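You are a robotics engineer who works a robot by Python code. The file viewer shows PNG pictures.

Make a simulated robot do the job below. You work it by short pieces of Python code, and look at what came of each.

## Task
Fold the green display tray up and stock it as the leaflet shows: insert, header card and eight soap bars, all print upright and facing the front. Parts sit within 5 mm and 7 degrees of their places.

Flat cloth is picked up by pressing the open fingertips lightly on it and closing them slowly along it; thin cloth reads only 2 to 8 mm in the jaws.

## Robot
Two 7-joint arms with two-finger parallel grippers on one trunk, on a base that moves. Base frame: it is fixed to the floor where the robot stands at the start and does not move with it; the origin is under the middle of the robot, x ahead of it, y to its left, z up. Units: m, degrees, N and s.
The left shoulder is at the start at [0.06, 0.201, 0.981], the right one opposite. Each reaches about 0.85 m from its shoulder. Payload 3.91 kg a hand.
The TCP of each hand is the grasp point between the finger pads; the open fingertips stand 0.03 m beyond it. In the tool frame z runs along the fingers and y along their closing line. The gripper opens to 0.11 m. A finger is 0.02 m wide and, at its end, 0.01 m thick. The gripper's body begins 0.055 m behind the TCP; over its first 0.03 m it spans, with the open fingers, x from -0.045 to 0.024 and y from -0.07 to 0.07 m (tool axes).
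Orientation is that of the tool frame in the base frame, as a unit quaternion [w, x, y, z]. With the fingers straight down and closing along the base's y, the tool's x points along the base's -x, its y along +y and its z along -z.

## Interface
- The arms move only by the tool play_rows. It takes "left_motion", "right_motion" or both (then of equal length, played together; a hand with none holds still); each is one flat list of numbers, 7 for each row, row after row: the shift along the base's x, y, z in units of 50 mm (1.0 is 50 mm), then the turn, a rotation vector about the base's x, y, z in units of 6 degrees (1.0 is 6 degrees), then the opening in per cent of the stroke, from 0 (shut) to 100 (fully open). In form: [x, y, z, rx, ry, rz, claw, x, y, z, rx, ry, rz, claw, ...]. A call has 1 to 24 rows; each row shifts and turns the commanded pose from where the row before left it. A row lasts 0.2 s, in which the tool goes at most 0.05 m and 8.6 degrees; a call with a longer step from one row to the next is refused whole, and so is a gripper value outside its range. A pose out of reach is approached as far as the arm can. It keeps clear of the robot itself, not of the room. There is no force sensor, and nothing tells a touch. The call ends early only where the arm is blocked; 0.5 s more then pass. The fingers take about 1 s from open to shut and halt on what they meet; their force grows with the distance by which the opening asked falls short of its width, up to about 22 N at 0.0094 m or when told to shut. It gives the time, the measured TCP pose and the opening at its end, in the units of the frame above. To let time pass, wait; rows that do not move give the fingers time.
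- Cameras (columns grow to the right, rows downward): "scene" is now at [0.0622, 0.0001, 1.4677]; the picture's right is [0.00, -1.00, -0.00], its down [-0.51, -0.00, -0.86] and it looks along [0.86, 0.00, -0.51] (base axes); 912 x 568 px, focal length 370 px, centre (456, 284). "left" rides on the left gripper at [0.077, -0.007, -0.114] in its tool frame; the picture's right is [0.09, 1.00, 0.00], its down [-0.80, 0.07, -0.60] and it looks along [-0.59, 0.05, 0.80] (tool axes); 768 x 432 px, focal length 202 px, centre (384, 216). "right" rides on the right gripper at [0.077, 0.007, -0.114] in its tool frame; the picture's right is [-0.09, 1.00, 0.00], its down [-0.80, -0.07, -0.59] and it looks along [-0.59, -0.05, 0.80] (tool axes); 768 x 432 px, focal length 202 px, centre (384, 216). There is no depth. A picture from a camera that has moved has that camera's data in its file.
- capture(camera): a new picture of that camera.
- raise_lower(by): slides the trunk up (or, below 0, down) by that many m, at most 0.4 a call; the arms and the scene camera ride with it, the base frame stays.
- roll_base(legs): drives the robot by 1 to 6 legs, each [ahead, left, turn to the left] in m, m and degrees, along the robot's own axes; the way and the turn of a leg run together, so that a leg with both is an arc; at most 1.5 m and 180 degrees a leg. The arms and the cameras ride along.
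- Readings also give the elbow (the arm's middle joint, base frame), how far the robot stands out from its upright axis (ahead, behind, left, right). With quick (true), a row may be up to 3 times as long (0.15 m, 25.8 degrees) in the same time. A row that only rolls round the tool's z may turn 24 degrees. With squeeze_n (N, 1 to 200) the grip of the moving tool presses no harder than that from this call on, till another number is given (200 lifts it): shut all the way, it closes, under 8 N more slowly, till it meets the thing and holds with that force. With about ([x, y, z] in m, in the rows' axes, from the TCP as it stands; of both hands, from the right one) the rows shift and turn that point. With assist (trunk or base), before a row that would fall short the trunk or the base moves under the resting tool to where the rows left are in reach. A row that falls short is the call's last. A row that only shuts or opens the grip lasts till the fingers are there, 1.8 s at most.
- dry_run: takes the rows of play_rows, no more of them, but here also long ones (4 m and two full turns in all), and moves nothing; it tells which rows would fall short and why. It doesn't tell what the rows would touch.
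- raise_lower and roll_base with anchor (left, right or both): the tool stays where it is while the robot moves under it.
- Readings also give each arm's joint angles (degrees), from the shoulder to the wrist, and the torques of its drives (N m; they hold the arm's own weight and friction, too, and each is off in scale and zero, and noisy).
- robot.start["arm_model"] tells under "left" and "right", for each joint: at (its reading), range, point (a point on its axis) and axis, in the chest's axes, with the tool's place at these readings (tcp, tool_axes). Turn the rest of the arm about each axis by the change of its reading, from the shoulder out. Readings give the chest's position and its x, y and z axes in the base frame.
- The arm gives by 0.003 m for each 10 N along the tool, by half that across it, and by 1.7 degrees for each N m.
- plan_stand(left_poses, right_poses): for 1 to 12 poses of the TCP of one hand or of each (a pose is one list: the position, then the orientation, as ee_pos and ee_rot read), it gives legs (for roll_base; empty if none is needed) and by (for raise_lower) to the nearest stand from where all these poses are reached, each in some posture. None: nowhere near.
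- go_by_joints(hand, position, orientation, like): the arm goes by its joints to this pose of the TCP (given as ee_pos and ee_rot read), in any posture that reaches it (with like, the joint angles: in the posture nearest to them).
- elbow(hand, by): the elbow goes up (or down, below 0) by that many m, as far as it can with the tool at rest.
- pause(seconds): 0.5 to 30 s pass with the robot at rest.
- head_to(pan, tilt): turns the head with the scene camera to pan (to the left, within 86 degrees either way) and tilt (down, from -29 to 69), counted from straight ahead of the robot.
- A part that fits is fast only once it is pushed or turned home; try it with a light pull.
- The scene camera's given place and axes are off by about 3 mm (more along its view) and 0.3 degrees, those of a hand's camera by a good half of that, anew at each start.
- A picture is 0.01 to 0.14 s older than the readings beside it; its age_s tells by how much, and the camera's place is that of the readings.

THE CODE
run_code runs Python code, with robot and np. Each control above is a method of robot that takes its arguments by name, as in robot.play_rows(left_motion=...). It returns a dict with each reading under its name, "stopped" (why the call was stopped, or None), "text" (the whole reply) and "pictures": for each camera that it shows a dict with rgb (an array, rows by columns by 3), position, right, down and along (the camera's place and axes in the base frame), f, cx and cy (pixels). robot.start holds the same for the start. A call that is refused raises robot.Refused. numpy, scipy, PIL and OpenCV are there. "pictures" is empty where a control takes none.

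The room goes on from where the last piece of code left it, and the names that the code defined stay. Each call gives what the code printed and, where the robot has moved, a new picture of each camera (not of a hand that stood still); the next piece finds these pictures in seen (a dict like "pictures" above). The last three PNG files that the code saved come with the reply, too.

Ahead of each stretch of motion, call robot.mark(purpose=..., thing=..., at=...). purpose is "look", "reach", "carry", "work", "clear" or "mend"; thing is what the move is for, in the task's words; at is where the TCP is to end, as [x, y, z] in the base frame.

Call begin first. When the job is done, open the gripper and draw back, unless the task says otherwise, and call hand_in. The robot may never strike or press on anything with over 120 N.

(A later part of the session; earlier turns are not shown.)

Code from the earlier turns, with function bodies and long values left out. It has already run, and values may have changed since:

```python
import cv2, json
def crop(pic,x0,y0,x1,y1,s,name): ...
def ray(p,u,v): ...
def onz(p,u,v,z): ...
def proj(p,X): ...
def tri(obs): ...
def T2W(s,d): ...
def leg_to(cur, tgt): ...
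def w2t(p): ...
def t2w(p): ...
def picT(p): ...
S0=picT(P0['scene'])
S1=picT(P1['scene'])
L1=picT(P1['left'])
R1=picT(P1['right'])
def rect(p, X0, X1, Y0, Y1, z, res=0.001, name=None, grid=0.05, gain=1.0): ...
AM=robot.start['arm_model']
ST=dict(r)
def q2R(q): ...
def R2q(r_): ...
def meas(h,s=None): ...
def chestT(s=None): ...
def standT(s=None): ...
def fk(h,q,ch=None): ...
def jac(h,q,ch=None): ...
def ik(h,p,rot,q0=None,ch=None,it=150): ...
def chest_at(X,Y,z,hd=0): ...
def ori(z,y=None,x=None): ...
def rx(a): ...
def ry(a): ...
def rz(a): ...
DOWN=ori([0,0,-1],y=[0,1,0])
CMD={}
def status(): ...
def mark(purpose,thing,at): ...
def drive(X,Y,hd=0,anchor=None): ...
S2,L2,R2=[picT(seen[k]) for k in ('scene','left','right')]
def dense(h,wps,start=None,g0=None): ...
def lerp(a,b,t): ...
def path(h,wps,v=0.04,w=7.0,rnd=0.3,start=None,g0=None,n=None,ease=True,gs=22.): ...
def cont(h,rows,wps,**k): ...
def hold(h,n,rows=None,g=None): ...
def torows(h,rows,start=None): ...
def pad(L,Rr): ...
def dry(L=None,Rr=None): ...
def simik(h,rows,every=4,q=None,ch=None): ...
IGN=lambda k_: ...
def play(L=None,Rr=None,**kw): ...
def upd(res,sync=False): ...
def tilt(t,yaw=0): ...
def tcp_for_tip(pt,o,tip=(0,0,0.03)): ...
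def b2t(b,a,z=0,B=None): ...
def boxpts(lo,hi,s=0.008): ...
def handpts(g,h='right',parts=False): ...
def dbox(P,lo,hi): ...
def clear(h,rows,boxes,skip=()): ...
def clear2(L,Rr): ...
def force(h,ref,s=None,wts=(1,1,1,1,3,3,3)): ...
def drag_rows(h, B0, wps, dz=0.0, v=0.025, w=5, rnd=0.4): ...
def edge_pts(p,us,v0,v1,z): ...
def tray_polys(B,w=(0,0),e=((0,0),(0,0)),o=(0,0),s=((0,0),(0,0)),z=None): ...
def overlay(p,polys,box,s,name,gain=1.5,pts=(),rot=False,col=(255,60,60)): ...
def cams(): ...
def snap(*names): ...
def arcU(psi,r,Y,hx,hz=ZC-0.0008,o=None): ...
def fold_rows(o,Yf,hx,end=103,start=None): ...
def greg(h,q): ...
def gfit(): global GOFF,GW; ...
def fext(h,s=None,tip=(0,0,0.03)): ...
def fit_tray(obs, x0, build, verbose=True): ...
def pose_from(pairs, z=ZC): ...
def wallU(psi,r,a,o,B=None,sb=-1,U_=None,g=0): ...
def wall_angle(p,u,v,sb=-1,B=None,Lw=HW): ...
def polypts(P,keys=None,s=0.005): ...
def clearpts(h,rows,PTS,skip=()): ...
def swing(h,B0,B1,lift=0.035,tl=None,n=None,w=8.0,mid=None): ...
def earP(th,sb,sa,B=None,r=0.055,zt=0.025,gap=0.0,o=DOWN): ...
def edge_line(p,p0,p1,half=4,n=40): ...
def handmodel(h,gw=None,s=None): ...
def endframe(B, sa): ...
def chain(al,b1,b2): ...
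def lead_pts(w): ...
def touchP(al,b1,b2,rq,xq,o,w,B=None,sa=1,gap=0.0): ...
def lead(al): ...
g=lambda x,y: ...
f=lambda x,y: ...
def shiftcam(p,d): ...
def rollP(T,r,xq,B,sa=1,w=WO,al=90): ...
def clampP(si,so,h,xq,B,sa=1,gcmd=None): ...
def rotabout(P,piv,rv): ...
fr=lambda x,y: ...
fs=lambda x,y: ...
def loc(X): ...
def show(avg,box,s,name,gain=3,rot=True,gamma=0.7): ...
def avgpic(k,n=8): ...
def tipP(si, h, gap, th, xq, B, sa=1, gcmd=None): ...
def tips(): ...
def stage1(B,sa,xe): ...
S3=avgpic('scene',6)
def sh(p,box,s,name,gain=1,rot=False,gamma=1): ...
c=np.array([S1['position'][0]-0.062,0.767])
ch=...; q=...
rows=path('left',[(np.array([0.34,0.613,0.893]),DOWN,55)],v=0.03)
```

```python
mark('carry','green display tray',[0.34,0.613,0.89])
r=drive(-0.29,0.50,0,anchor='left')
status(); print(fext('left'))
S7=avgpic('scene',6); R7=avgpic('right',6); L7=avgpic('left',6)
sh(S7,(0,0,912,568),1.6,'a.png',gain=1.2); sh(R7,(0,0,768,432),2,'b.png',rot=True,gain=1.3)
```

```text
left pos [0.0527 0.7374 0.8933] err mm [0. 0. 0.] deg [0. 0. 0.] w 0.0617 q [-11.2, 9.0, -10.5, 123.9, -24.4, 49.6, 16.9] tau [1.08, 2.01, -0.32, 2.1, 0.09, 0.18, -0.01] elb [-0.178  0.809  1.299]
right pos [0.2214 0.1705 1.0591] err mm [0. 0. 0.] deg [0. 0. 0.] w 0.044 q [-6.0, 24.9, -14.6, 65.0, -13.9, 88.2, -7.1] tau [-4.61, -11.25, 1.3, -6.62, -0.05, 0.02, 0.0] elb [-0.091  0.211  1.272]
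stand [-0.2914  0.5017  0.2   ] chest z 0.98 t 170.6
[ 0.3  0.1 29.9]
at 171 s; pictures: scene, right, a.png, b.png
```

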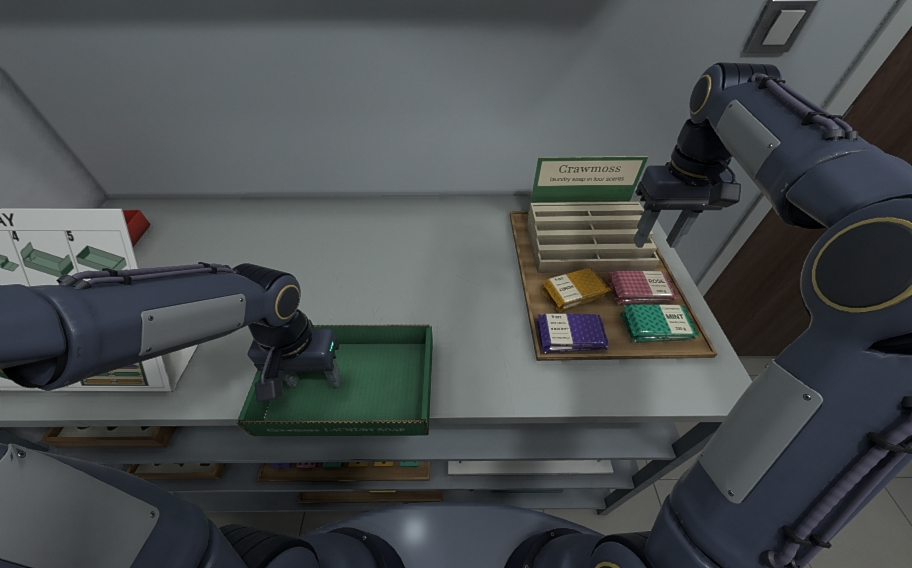

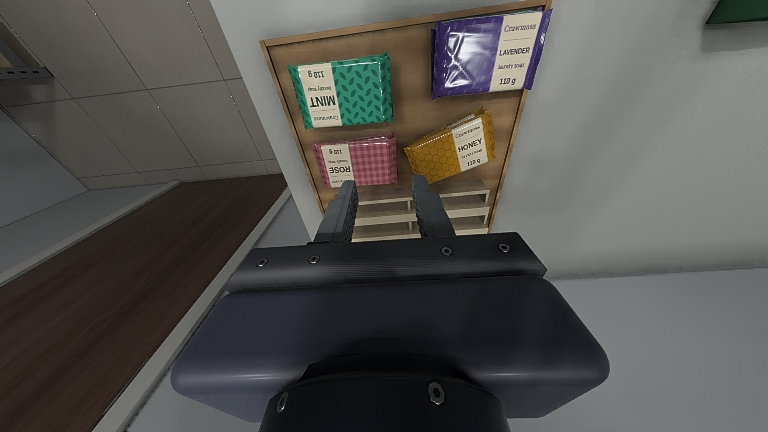

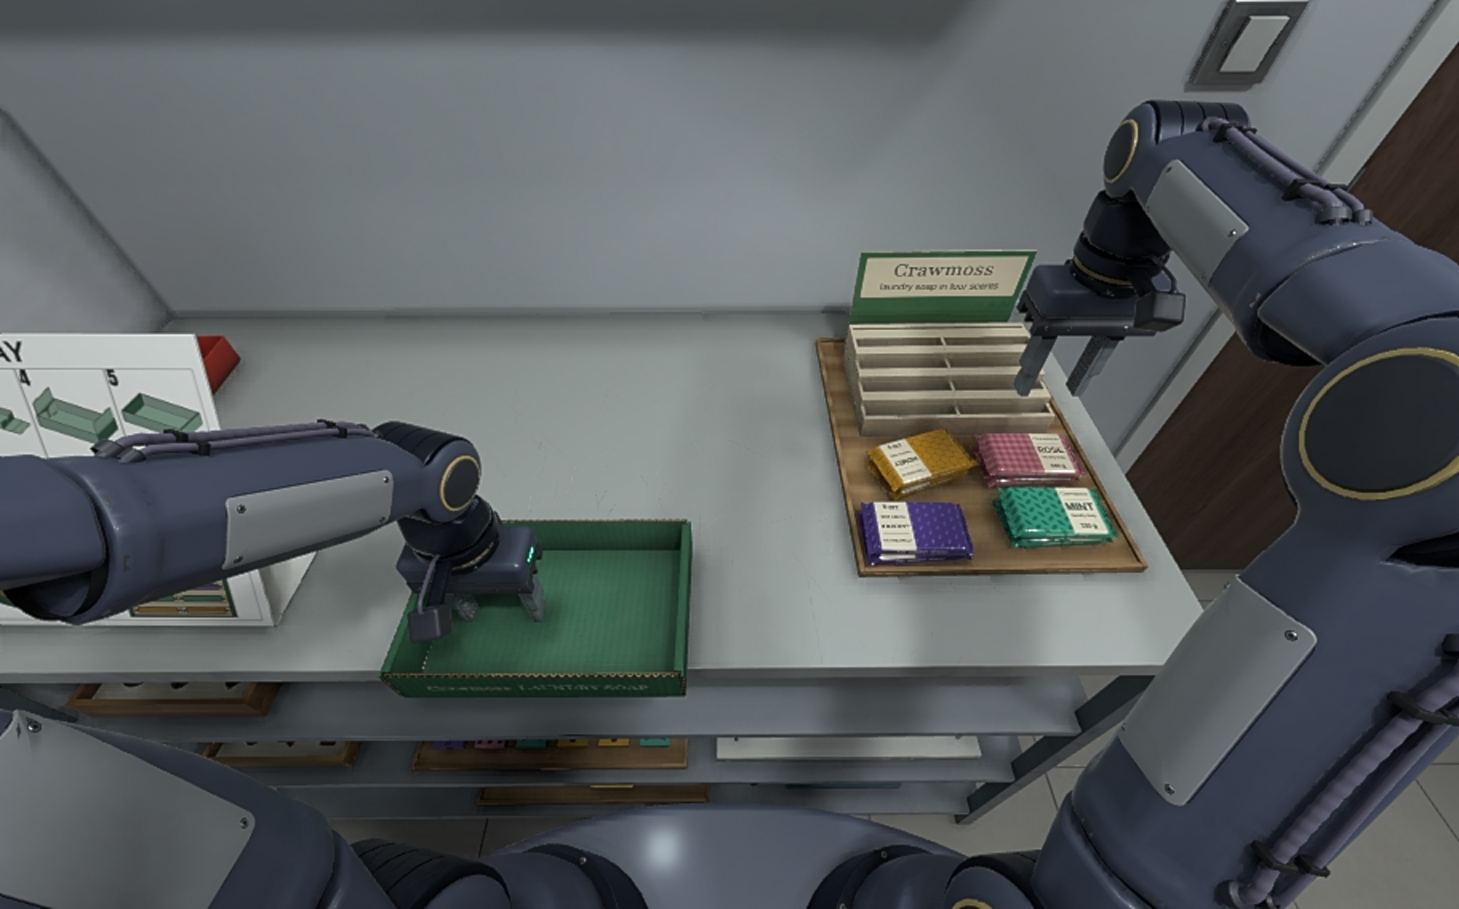

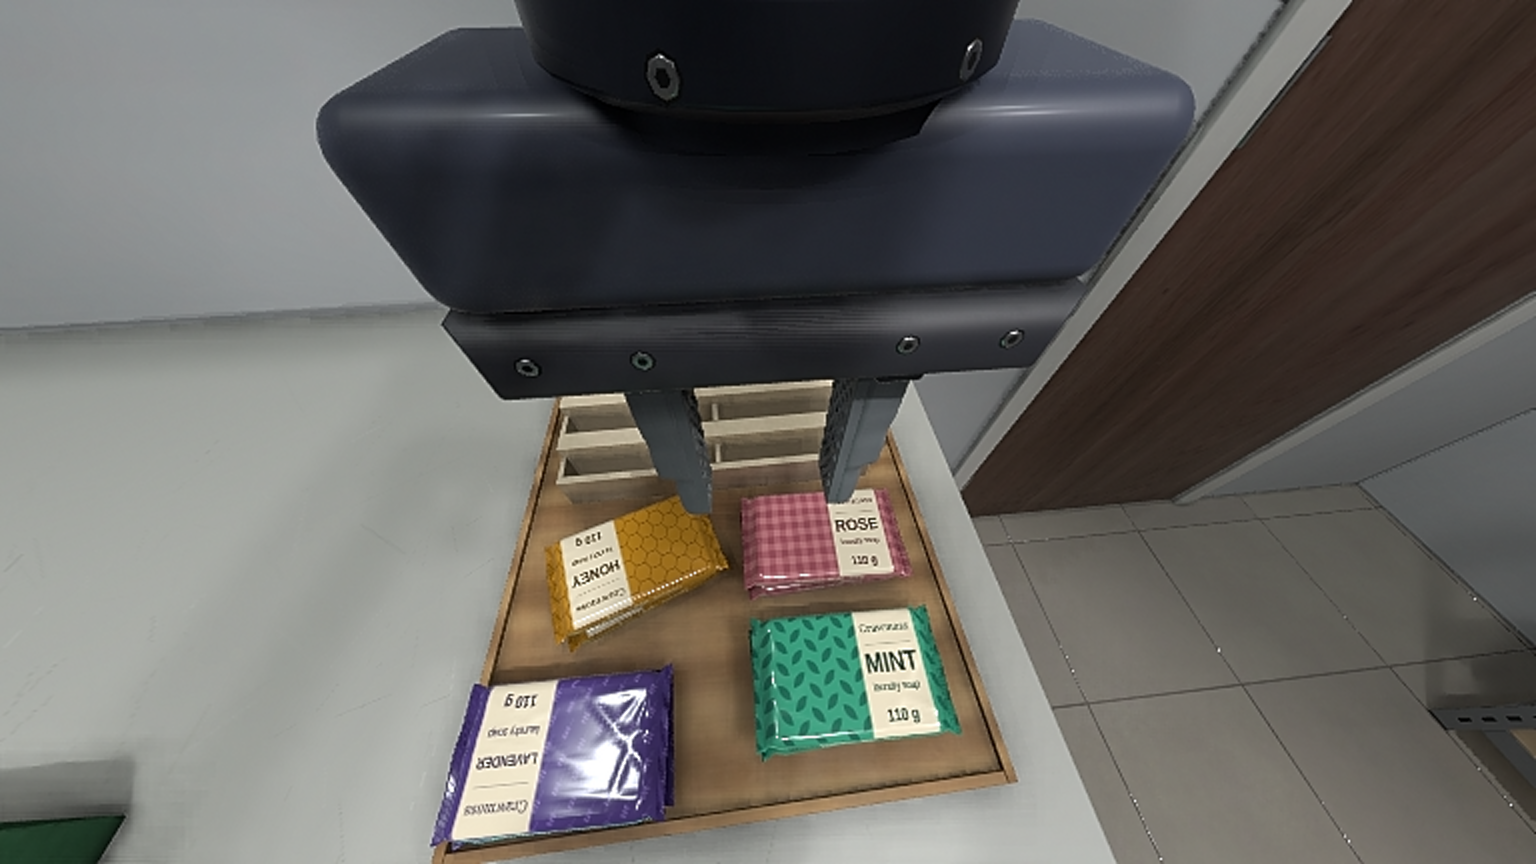

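```python
p0,o0=CMD['left']
rows=[(p0+[0.001,0,0.004],o0,55),(p0+[0.006,-0.002,0.0065],o0,55),(p0+[0.018,-0.007,0.007],o0,55)]
play(rows); status(); print(fext('left'))
```

```text
left pos [0.071  0.7316 0.9001] err mm [ 0.4  1.2 -0.2] deg [ 0.2 -0.  -0.2] w 0.0602 q [-11.9, 11.0, -9.7, 120.2, -23.5, 51.8, 17.2] tau [-1.72, -6.58, 1.88, -4.14, -0.02, -0.09, -0.08] elb [-0.166  0.807  1.295]
right pos [0.2206 0.1712 1.0602] err mm [-0.8  0.7  1.1] deg [0. 0. 0.] w 0.044 q [-6.0, 24.7, -14.6, 65.1, -13.9, 88.3, -7.0] tau [-4.6, -11.48, 1.44, -6.38, -0.03, -0.04, 0.0] elb [-0.091  0.21   1.274]
stand [-0.2915  0.5019  0.2   ] chest z 0.9797 t 171.7
[-0.3 -0.3  1. ]
at 172 s; pictures: scene, left
```

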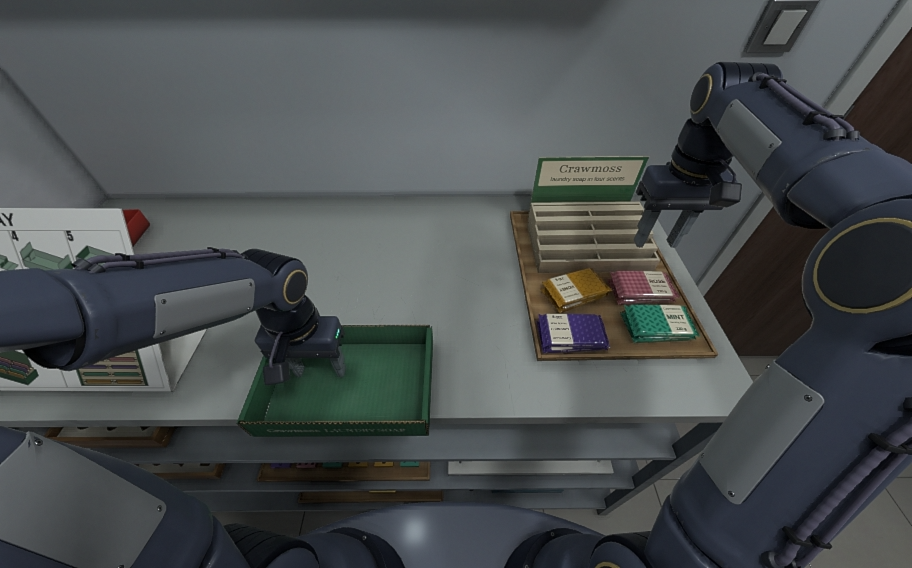

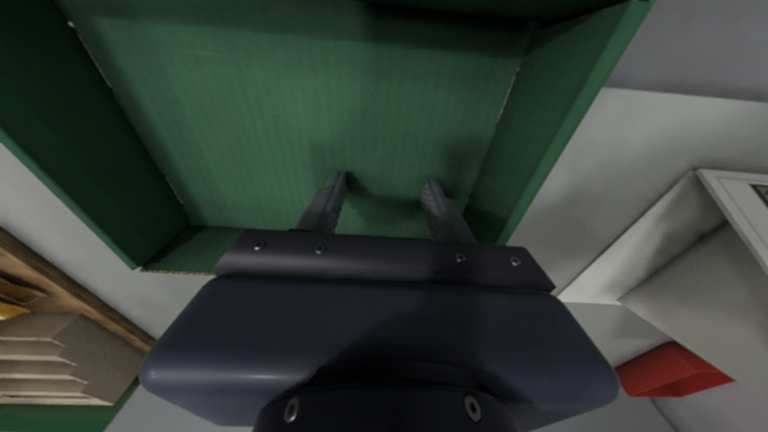

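```python
p0,o0=CMD['left']
pa=np.array([p0[0],p0[1],0.8885]); pb=np.array([0.360,0.606,0.8885])
rows=[(np.array([p0[0],p0[1],0.893]),DOWN,55),(pa,DOWN,55)]
rows=cont('left',rows,[(pb,DOWN,55)],v=0.022)
dry(rows)
mark('carry','green display tray',pb)
play(rows); status(); print(fext('left'))
```

```text
dry 18 rows: every row is in reach
left pos [0.3591 0.6066 0.8932] err mm [-0.9  0.6  4.7] deg [-0.  -0.2  0.2] w 0.0603 q [-14.1, 62.9, -4.6, 41.3, -15.8, 80.3, 15.4] tau [-4.21, -11.55, 0.8, -3.63, -0.08, -0.89, 0.05] elb [0.061 0.688 1.154]
right pos [0.2198 0.1707 1.059 ] err mm [-1.6  0.2 -0.1] deg [-0.  -0.2 -0. ] w 0.044 q [-6.0, 24.6, -14.6, 65.3, -13.9, 88.2, -7.0] tau [-4.13, -10.65, 1.44, -6.95, 0.0, 0.05, 0.02] elb [-0.09   0.212  1.274]
stand [-0.2915  0.5019  0.2   ] chest z 0.9808 t 175.8
[-3.9  0.7 11.9]
at 176 s; pictures: scene, left
```

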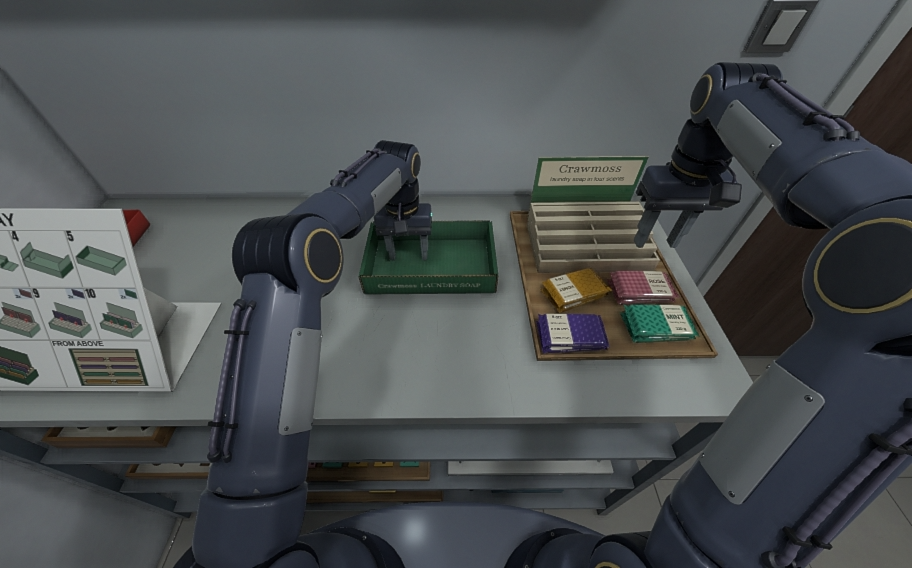

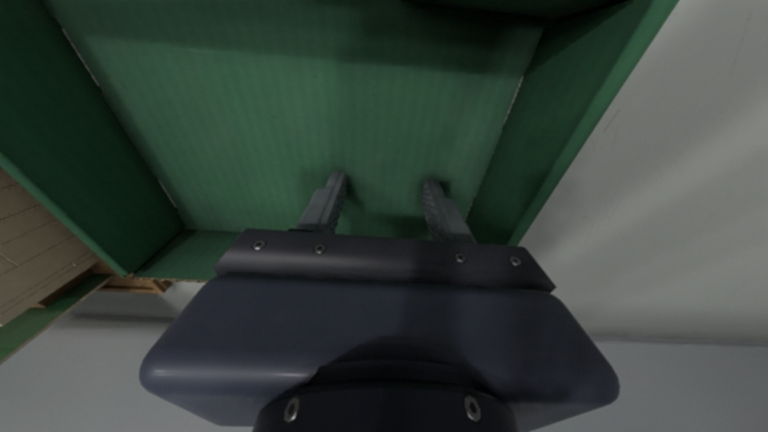

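```python
S8=avgpic('scene',10); L8=avgpic('left',8); R8=avgpic('right',8)
sh(S8,(500,145,690,285),7.5,'a.png',gain=1.4)
sh(R8,(330,175,510,250),8,'b.png',gain=1.3,rot=True)
sh(L7,(0,260,200,432),5,'c.png',gain=1.8,rot=True)
```

```text
at 176 s; pictures: a.png, b.png, c.png
```

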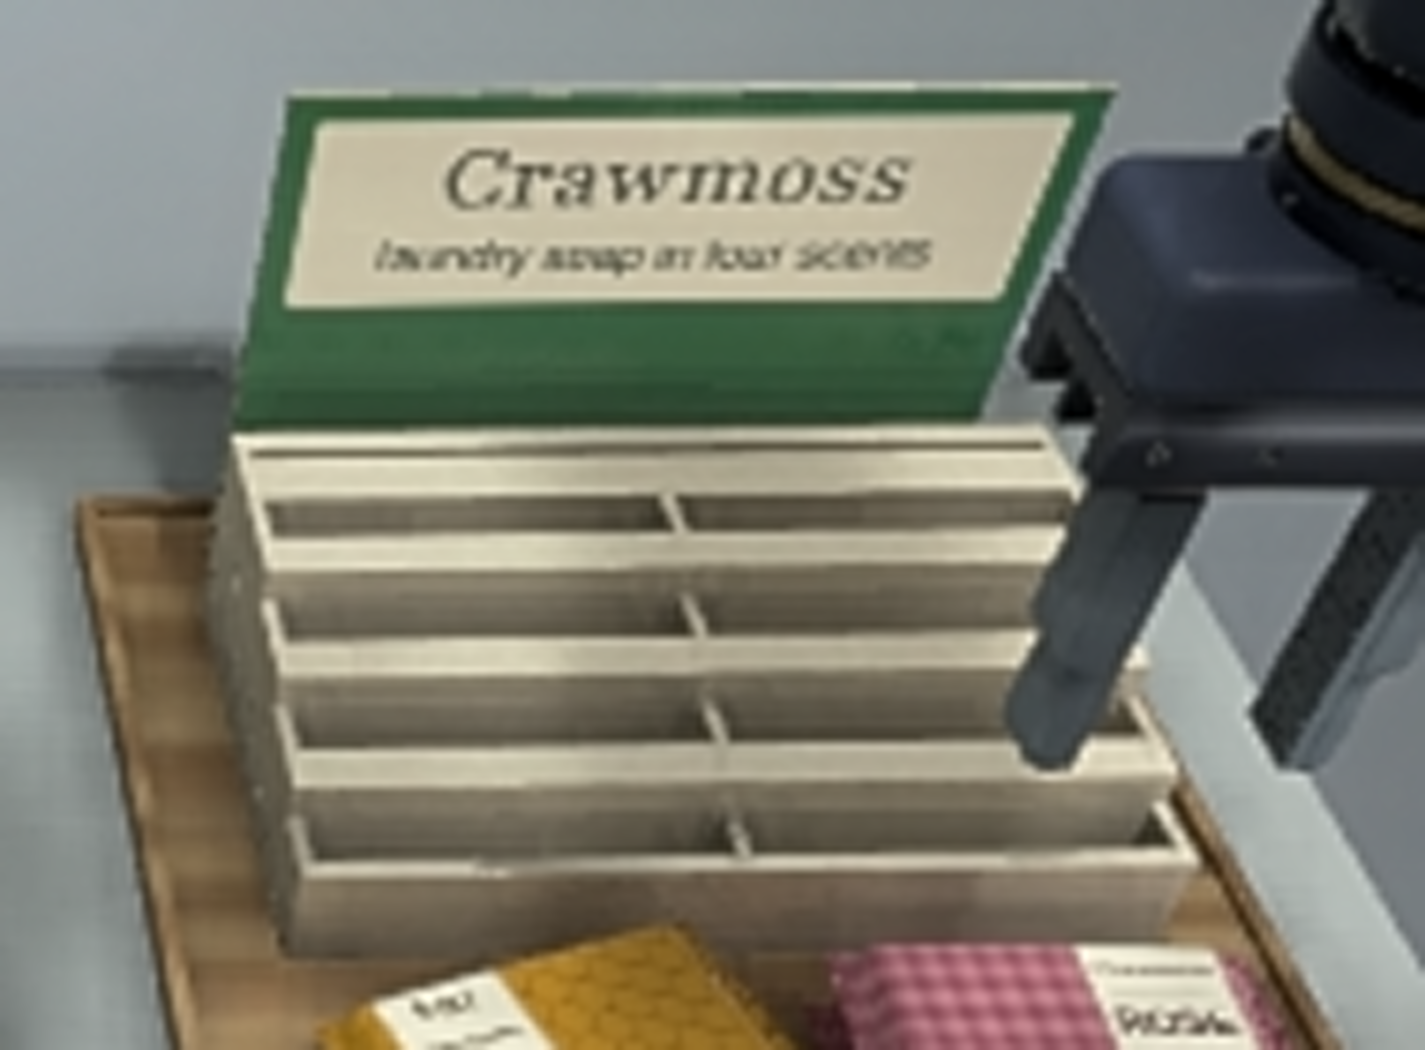

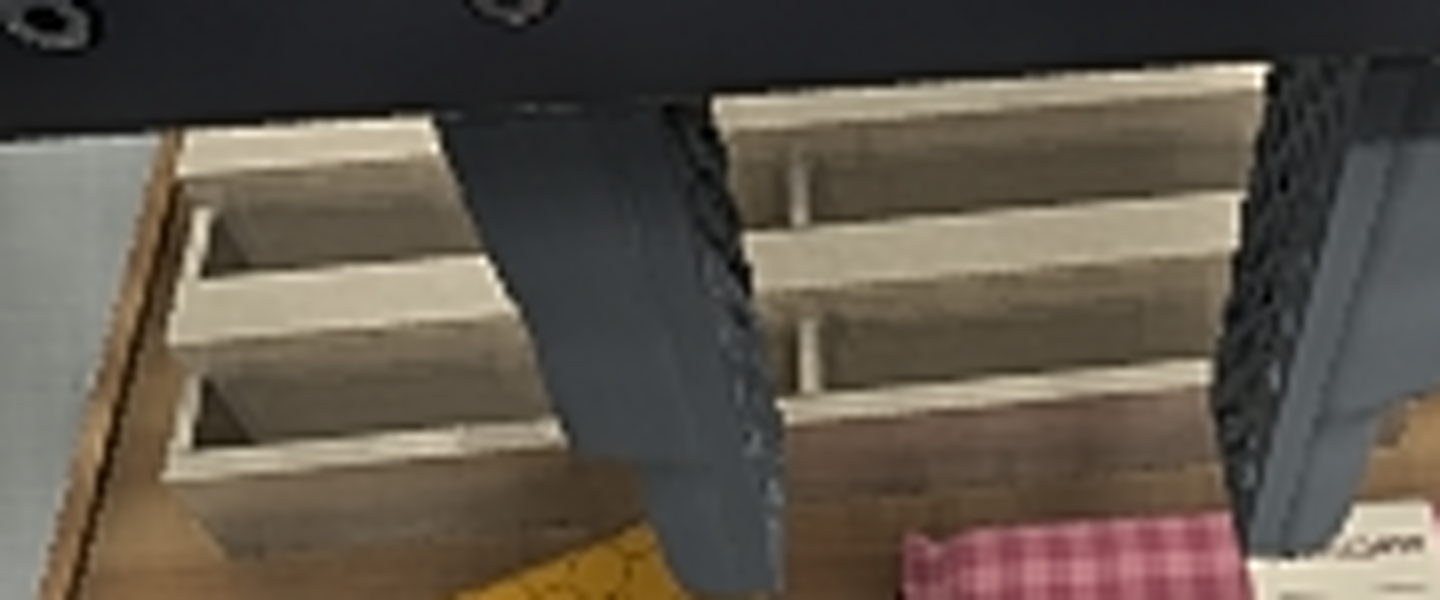

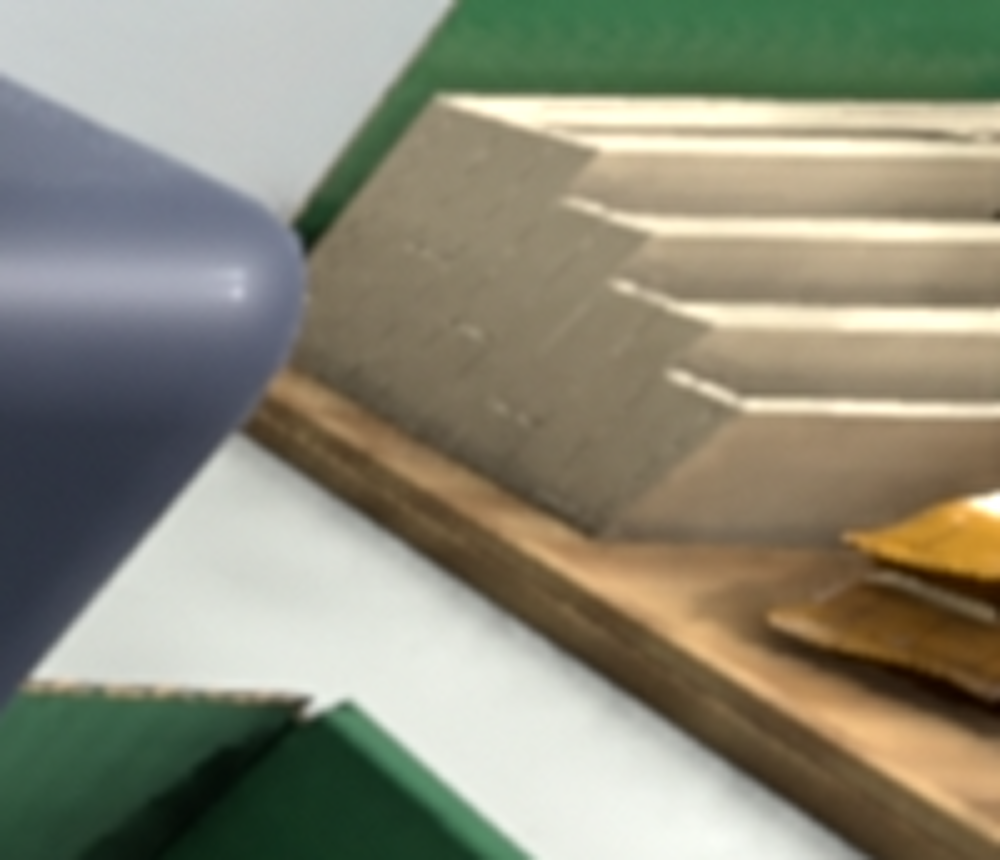

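```python
def uv(box,s,x,y,rot=False):
    return (box[2]-x/s,box[3]-y/s) if rot else (box[0]+x/s,box[1]+y/s)
bL=(0,260,200,432); bS=(500,145,690,285); bR=(330,175,510,250)
R8s=shiftcam(R8,[-0.0035,0,0])
names=['backtop','s4f','s3b','s3f','s2b','s2f','s1b','s1f','fbot']
pl=[(440,95),(598,153),(565,203),(650,233),(612,285),(715,325),(668,376),(745,411),(598,540)]
ps=[(230,433),(270,572),(262,598),(281,680),(274,703),(293,789),(287,818),(303,878),(278,955)]
pr={'s1f':(163,481),'s2f':(167,347),'s3f':(177,178),'fbot':(228,560)}
for nm,a,b in zip(names,pl,ps):
    ob=[(L7,*uv(bL,5,*a,True)),(S8,*uv(bS,7.5,*b))]
    X,res=tri(ob); s=''
    if nm in pr:
        X2,res2=tri(ob+[(R8,*uv(bR,8,*pr[nm],True))]); X3,res3=tri([ob[1],(R8,*uv(bR,8,*pr[nm],True))]); s=(X2.round(4),res2,X3.round(4),res3)
    print(nm,X.round(4),res,s)
```

```text
backtop [0.4624 0.3296 0.936 ] [array([0., 0.]), array([0., 0.])] 
s4f [0.3993 0.3266 0.9334] [array([-0.1, -0.3]), array([-0.1, -0.2])] 
s3b [0.3973 0.3269 0.9238] [array([0.2, 0.7]), array([0.3, 0.4])] 
s3f [0.3649 0.3271 0.9228] [array([-0.3, -0.7]), array([-0.3, -0.5])] (array([0.367 , 0.3256, 0.9219]), [array([ 0.6, -1.1]), array([ 0.3, -0.8]), array([ 0.4, -0.4])], array([0.3684, 0.3257, 0.9197]), [array([-0.1, -0.5]), array([-0.2, -0.6])])
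s2b [0.3641 0.3267 0.9126] [array([0.2, 0.5]), array([0.2, 0.3])] 
s2f [0.3297 0.3269 0.9124] [array([-0.1, -0.2]), array([-0.1, -0.2])] (array([0.3326, 0.3248, 0.911 ]), [array([ 1.4, -0.7]), array([ 0.6, -0.6]), array([ 0.6, -0.6])], array([0.3351, 0.3254, 0.9079]), [array([-0.1, -0.3]), array([-0.2, -0.4])])
s1b [0.3288 0.3267 0.9014] [array([0. , 0.1]), array([0.1, 0.1])] 
s1f [0.3057 0.3258 0.901 ] [array([-0. , -0.1]), array([-0. , -0.1])] (array([0.3082, 0.3242, 0.9001]), [array([ 1.3, -0.1]), array([ 0.5, -0.6]), array([ 0.3, -1. ])], array([0.3103, 0.3249, 0.8976]), [array([-0.2, -0.5]), array([-0.3, -0.6])])
fbot [0.3048 0.3274 0.8697] [array([0.2, 0.6]), array([0.2, 0.4])] (array([0.3081, 0.3248, 0.8678]), [array([1.8, 0.3]), array([ 1. , -0.1]), array([ 0.6, -0.7])], array([0.3113, 0.3259, 0.8641]), [array([ 0., -0.]), array([ 0., -0.])])
at 176 s; pictures: none, as the robot has not moved
```

```python
print('front top right',onz(S8,*uv(bS,7.5,1200,866),0.901),'left',onz(S8,*uv(bS,7.5,303,878),0.901))
print('back top right',onz(S8,*uv(bS,7.5,1043,425),0.935),'left',onz(S8,*uv(bS,7.5,230,433),0.935))
im=rect(S8,0.38,0.48,0.06,0.35,0.935,0.0002,'a.png',grid=0.01,gain=1.3)
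# profile along X at several Y
def prof(p,Y0,Y1,z,X0,X1,res=0.0005):
    Xs=np.arange(X0,X1,res); Ys=np.linspace(Y0,Y1,20)
    G=np.stack([np.repeat(Xs[:,None],20,1),np.repeat(Ys[None],len(Xs),0),np.full((len(Xs),20),z)],-1)
    u=proj(p,G.reshape(-1,3)).reshape(len(Xs),20,2).astype(np.float32)-0.5
    return Xs,cv2.remap(np.asarray(p['rgb'],np.float32).mean(2),u[...,0],u[...,1],cv2.INTER_LINEAR).mean(1)
sh(S1,(600,20,760,130),7,'b.png',gain=1.6)
sh(S0,(0,0,912,568),1.6,'c.png',gain=1.2)
```

```text
front top right [0.3093 0.0762 0.901 ] left [0.3054 0.3258 0.901 ]
back top right [0.4671 0.0798 0.935 ] left [0.4639 0.3293 0.935 ]
at 176 s; pictures: a.png, b.png, c.png
```

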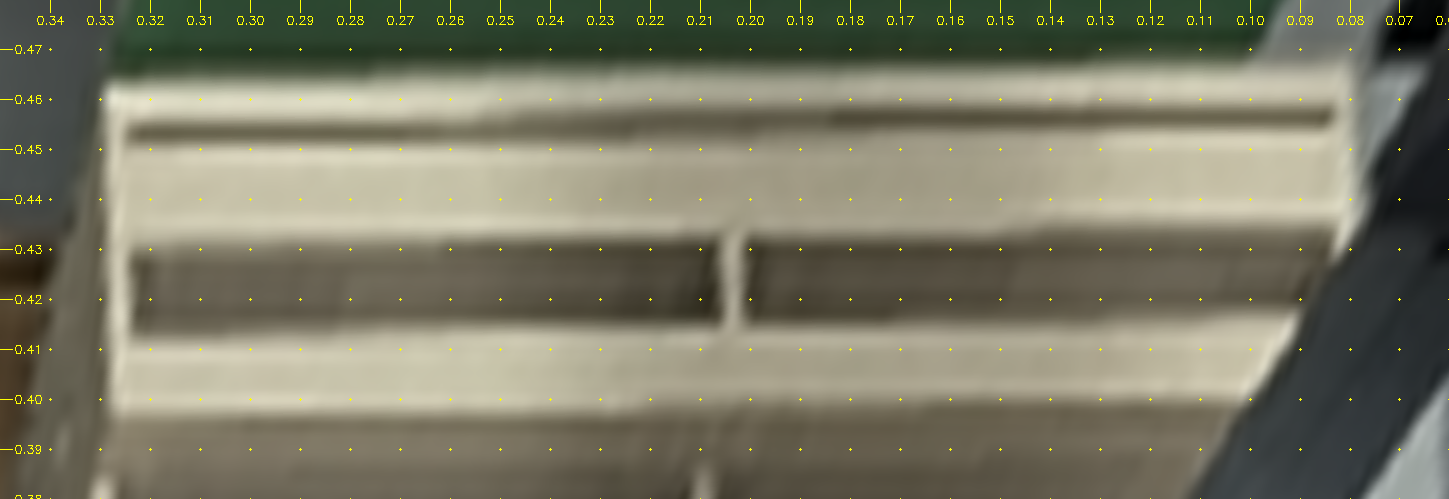

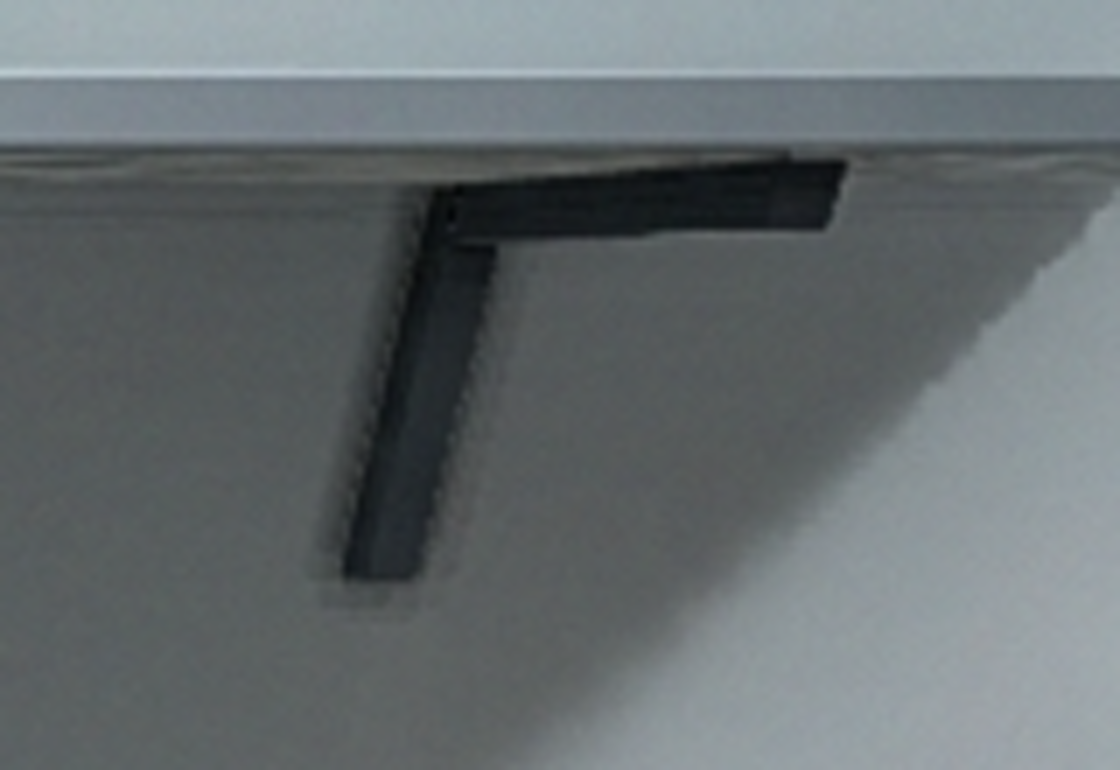

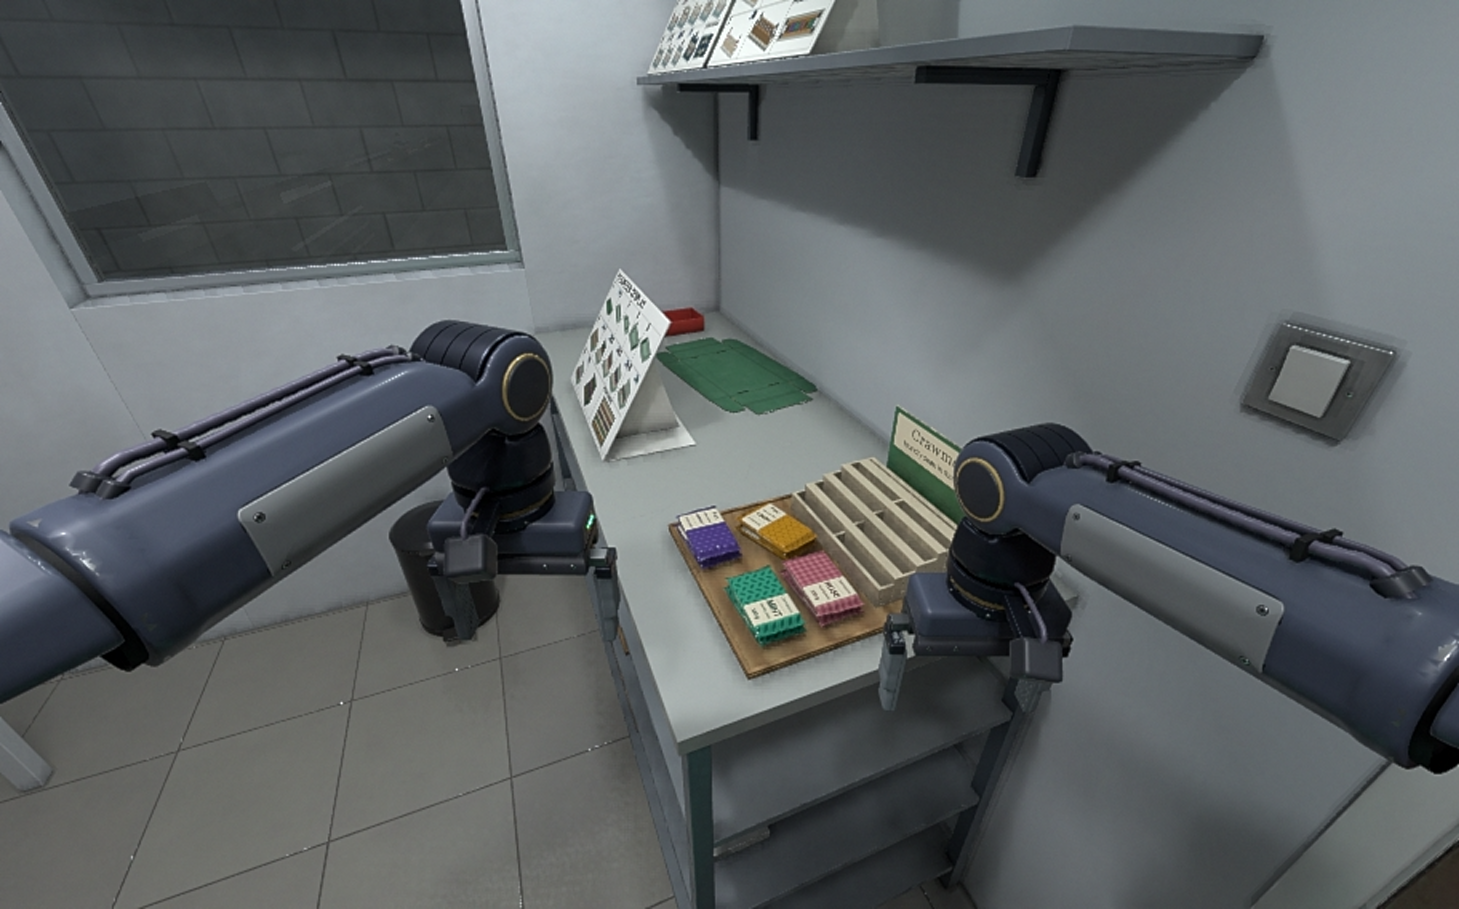

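```python
print('bracket bottom',tri([(S0,1018/1.6,176/1.6),(S1,600+365/7,20+578/7)]))
print('bracket tip',tri([(S0,916/1.6,83/1.6),(S1,600+770/7,20+230/7)]))
print('header TL',tri([(S0,897/1.6,406/1.6),(S8,*uv(bS,7.5,288,95)),(S3,964/1.6,185/1.6)]))
print('header TR',onz(S8,*uv(bS,7.5,1118,88),1.027),onz(S8,*uv(bS,7.5,288,95),1.027))
print('insert backtop',tri([(S0,873/1.6,457/1.6),(S8,*uv(bS,7.5,230,433))]))
sh(S0,(470,245,620,390),8,'a.png',gain=1.3)
sh(L8,(0,200,200,380),6,'b.png',gain=2.2,rot=True)
# reach from the turned stand
for hd,X,Y in [(50,-0.305,0.36),(60,-0.30,0.33),(70,-0.29,0.30)]:
    ch=chest_at(X,Y,1.14,hd); print('hd',hd,'shoulder',fk('right',ST['right_joint angles'],ch)[2][1].round(3))
    for yaw in (90,-90):
        q=np.array(ST['right_joint angles'],float)
        for nm,p in [('ins',(0.407,0.22,0.943)),('insT',(0.352,0.57,0.94)),('hdr',(0.498,0.205,1.035)),('hdrup',(0.498,0.205,1.10)),('hdrT',(0.41,0.555,1.13))]:
            q,e1,e2,pts=ik('right',np.array(p),rz(yaw)*DOWN,q,ch,it=300); print('  ',yaw,nm,q.round(),round(e1,4),round(e2,1),pts[3].round(2))
```

```text
bracket bottom (array([0.5889, 0.272 , 1.38  ]), [array([0., 0.]), array([-0., -0.])])
bracket tip (array([0.4019, 0.2707, 1.4841]), [array([-0. ,  0.2]), array([ 0.1, -0.2])])
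header TL (array([0.4919, 0.3232, 1.0316]), [array([ 0.1, -0.2]), array([ 0.1, -0.1]), array([0. , 0.4])])
header TR [0.5025 0.08   1.027 ] [0.4995 0.3214 1.027 ]
insert backtop (array([0.4631, 0.3294, 0.9351]), [array([ 0.1, -0.1]), array([0. , 0.2])])
hd 50 shoulder [-0.113  0.275  1.14 ]
   90 ins [ 47.  38. -13.  73.  -4.  53. -93.] 0.0 0.0 [0.16 0.23 1.34]
   90 insT [  9.  54. -15.  64.  -9.  57. -53.] 0.0001 0.0 [0.14 0.41 1.31]
   90 hdr [ 49.  49. -12.  33.  -2.  82. -96.] 0.0 0.0 [0.19 0.24 1.28]
   90 hdrup [ 49.  48. -12.  23.  -2.  93. -96.] 0.0 0.0 [0.19 0.24 1.29]
   90 hdrT [ 11.  50. -13.  32.  -9.  92. -59.] 0.0 0.0 [0.14 0.4  1.33]
   -90 ins [ 32.  43. -40.  73.  20.  54.  72.] 0.0 0.0 [0.17 0.3  1.33]
   -90 insT [ -4.  59. -42.  64.  19.  58. 112.] 0.0001 0.0 [0.1  0.47 1.31]
   -90 hdr [ 42.  52. -40.  33.  22.  83.  77.] 0.0 0.0 [0.2  0.27 1.28]
   -90 hdrup [ 43.  50. -40.  23.  22.  94.  79.] 0.0 0.0 [0.19 0.27 1.28]
   -90 hdrT [  3.  54. -43.  32.  16.  92. 113.] 0.0 0.0 [0.12 0.43 1.32]
hd 60 shoulder [-0.096  0.28   1.14 ]
   90 ins [ 54.  35. -18.  78.   3.  50. -99.] 0.0 0.0 [0.17 0.26 1.35]
   90 insT [ 14.  49. -21.  70.  -3.  54. -55.] 0.0001 0.0 [0.14 0.43 1.33]
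   90 hdr [ 57.  43. -18.  42.   5.  78. -99.] 0.0 0.0 [0.2  0.25 1.31]
   90 hdrup [ 57.  41. -18.  34.   5.  88. -99.] 0.0 0.0 [0.19 0.25 1.32]
   90 hdrT [ 17.  43. -19.  41.  -5.  87. -60.] 0.0 0.0 [0.14 0.4  1.35]
   -90 ins [ 40.  40. -42.  78.  24.  53.  68.] 0.0 0.0 [0.18 0.31 1.34]
   -90 insT [  2.  55. -45.  70.  22.  56. 110.] 0.0001 0.0 [0.11 0.48 1.32]
   -90 hdr [ 49.  47. -43.  42.  25.  80.  73.] 0.0 0.0 [0.2  0.29 1.3 ]
   -90 hdrup [ 50.  44. -44.  34.  25.  89.  75.] 0.0 0.0 [0.2  0.28 1.31]
   -90 hdrT [  7.  47. -47.  41.  17.  88. 112.] 0.0 0.0 [0.12 0.44 1.35]
hd 70 shoulder [-0.081  0.286  1.14 ]
   90 ins [  61.   33.  -24.   82.   12.   49. -106.] 0.0 0.0 [0.18 0.28 1.35]
   90 insT [ 19.  45. -28.  75.   4.  52. -59.] 0.0001 0.0 [0.14 0.45 1.34]
   90 hdr [  65.   39.  -26.   48.   14.   75. -104.] 0.0 0.0 [0.21 0.28 1.32]
   90 hdrup [  65.   36.  -26.   42.   13.   84. -103.] 0.0 0.0 [0.2  0.27 1.33]
   90 hdrT [ 22.  37. -26.  49.   0.  84. -61.] 0.0 0.0 [0.14 0.41 1.37]
   -90 ins [ 49.  37. -45.  82.  29.  52.  63.] 0.0 0.0 [0.19 0.33 1.34]
   -90 insT [  8.  51. -49.  75.  26.  54. 107.] 0.0001 0.0 [0.11 0.49 1.33]
   -90 hdr [ 57.  43. -46.  48.  30.  78.  70.] 0.0 0.0 [0.21 0.31 1.31]
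   -90 hdrup [ 58.  39. -47.  42.  28.  87.  71.] 0.0 0.0 [0.2  0.3  1.32]
   -90 hdrT [ 13.  42. -51.  49.  18.  85. 110.] 0.0 0.0 [0.12 0.45 1.36]
at 176 s; pictures: a.png, b.png
```

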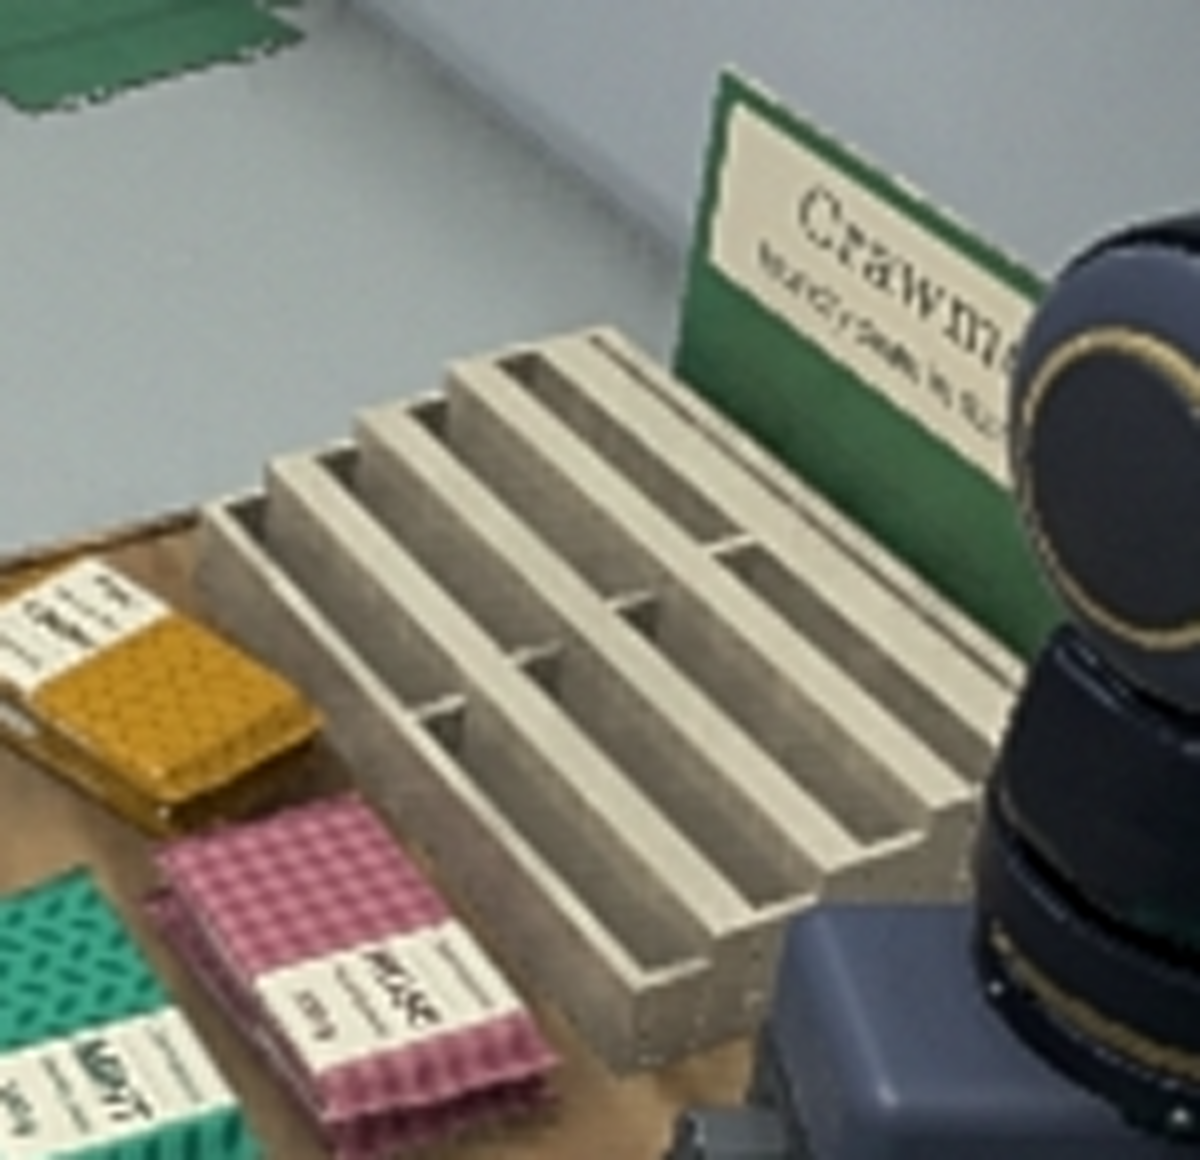

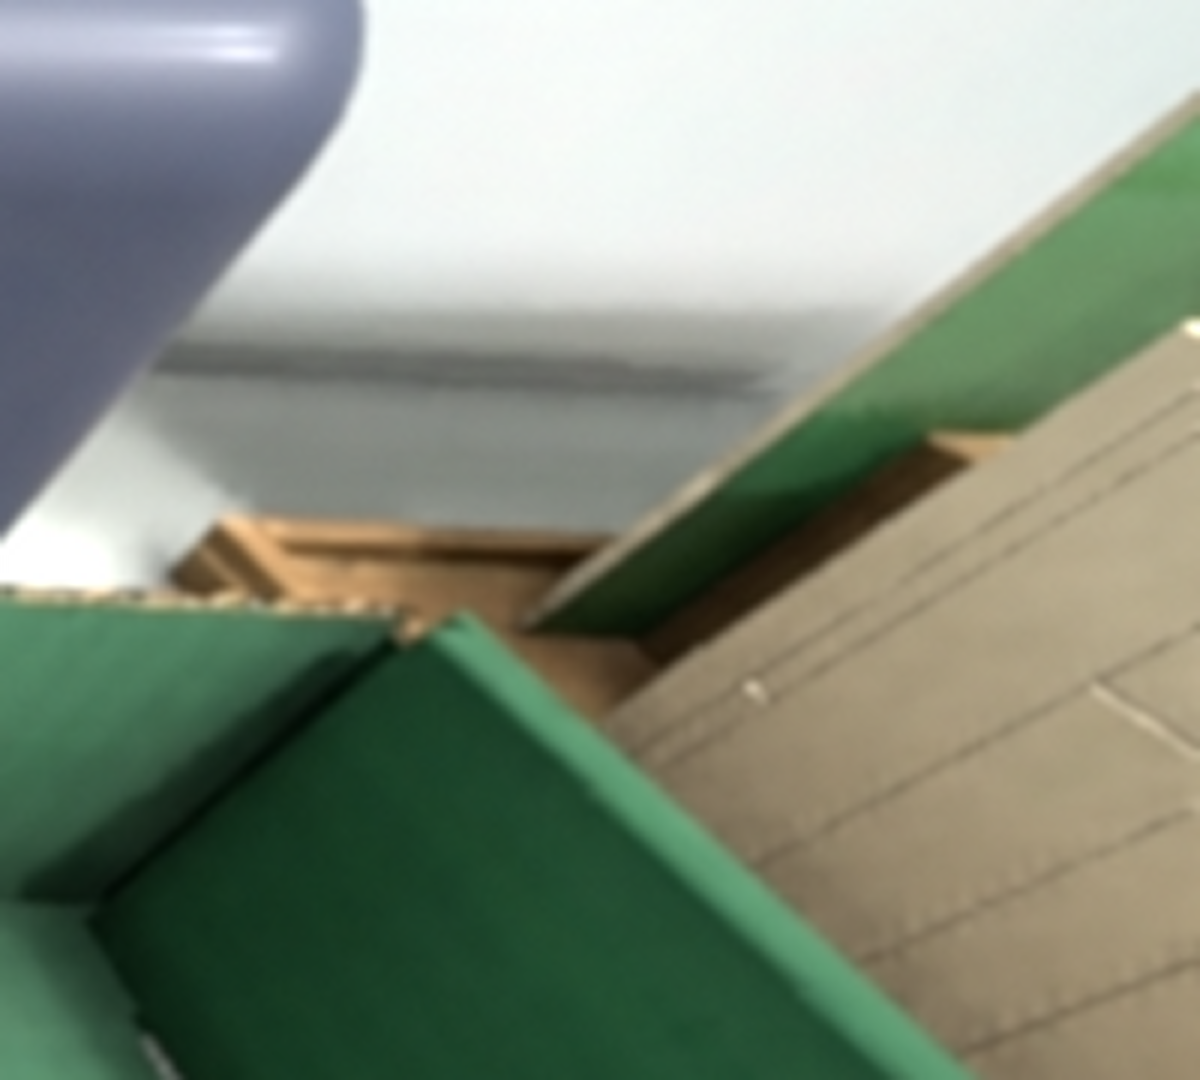

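```python
print('hdr BL',onz(L8,*uv((0,200,200,380),6,530,628,True),0.868))
sh(R8,(275,0,565,200),5,'a.png',gain=1.3,rot=True)
sh(S8,(525,255,725,365),7.5,'b.png',gain=1.5)
sh(S0,(410,305,560,420),9,'c.png',gain=1.4)
```

```text
hdr BL [0.4925 0.3207 0.868 ]
at 176 s; pictures: a.png, b.png, c.png
```

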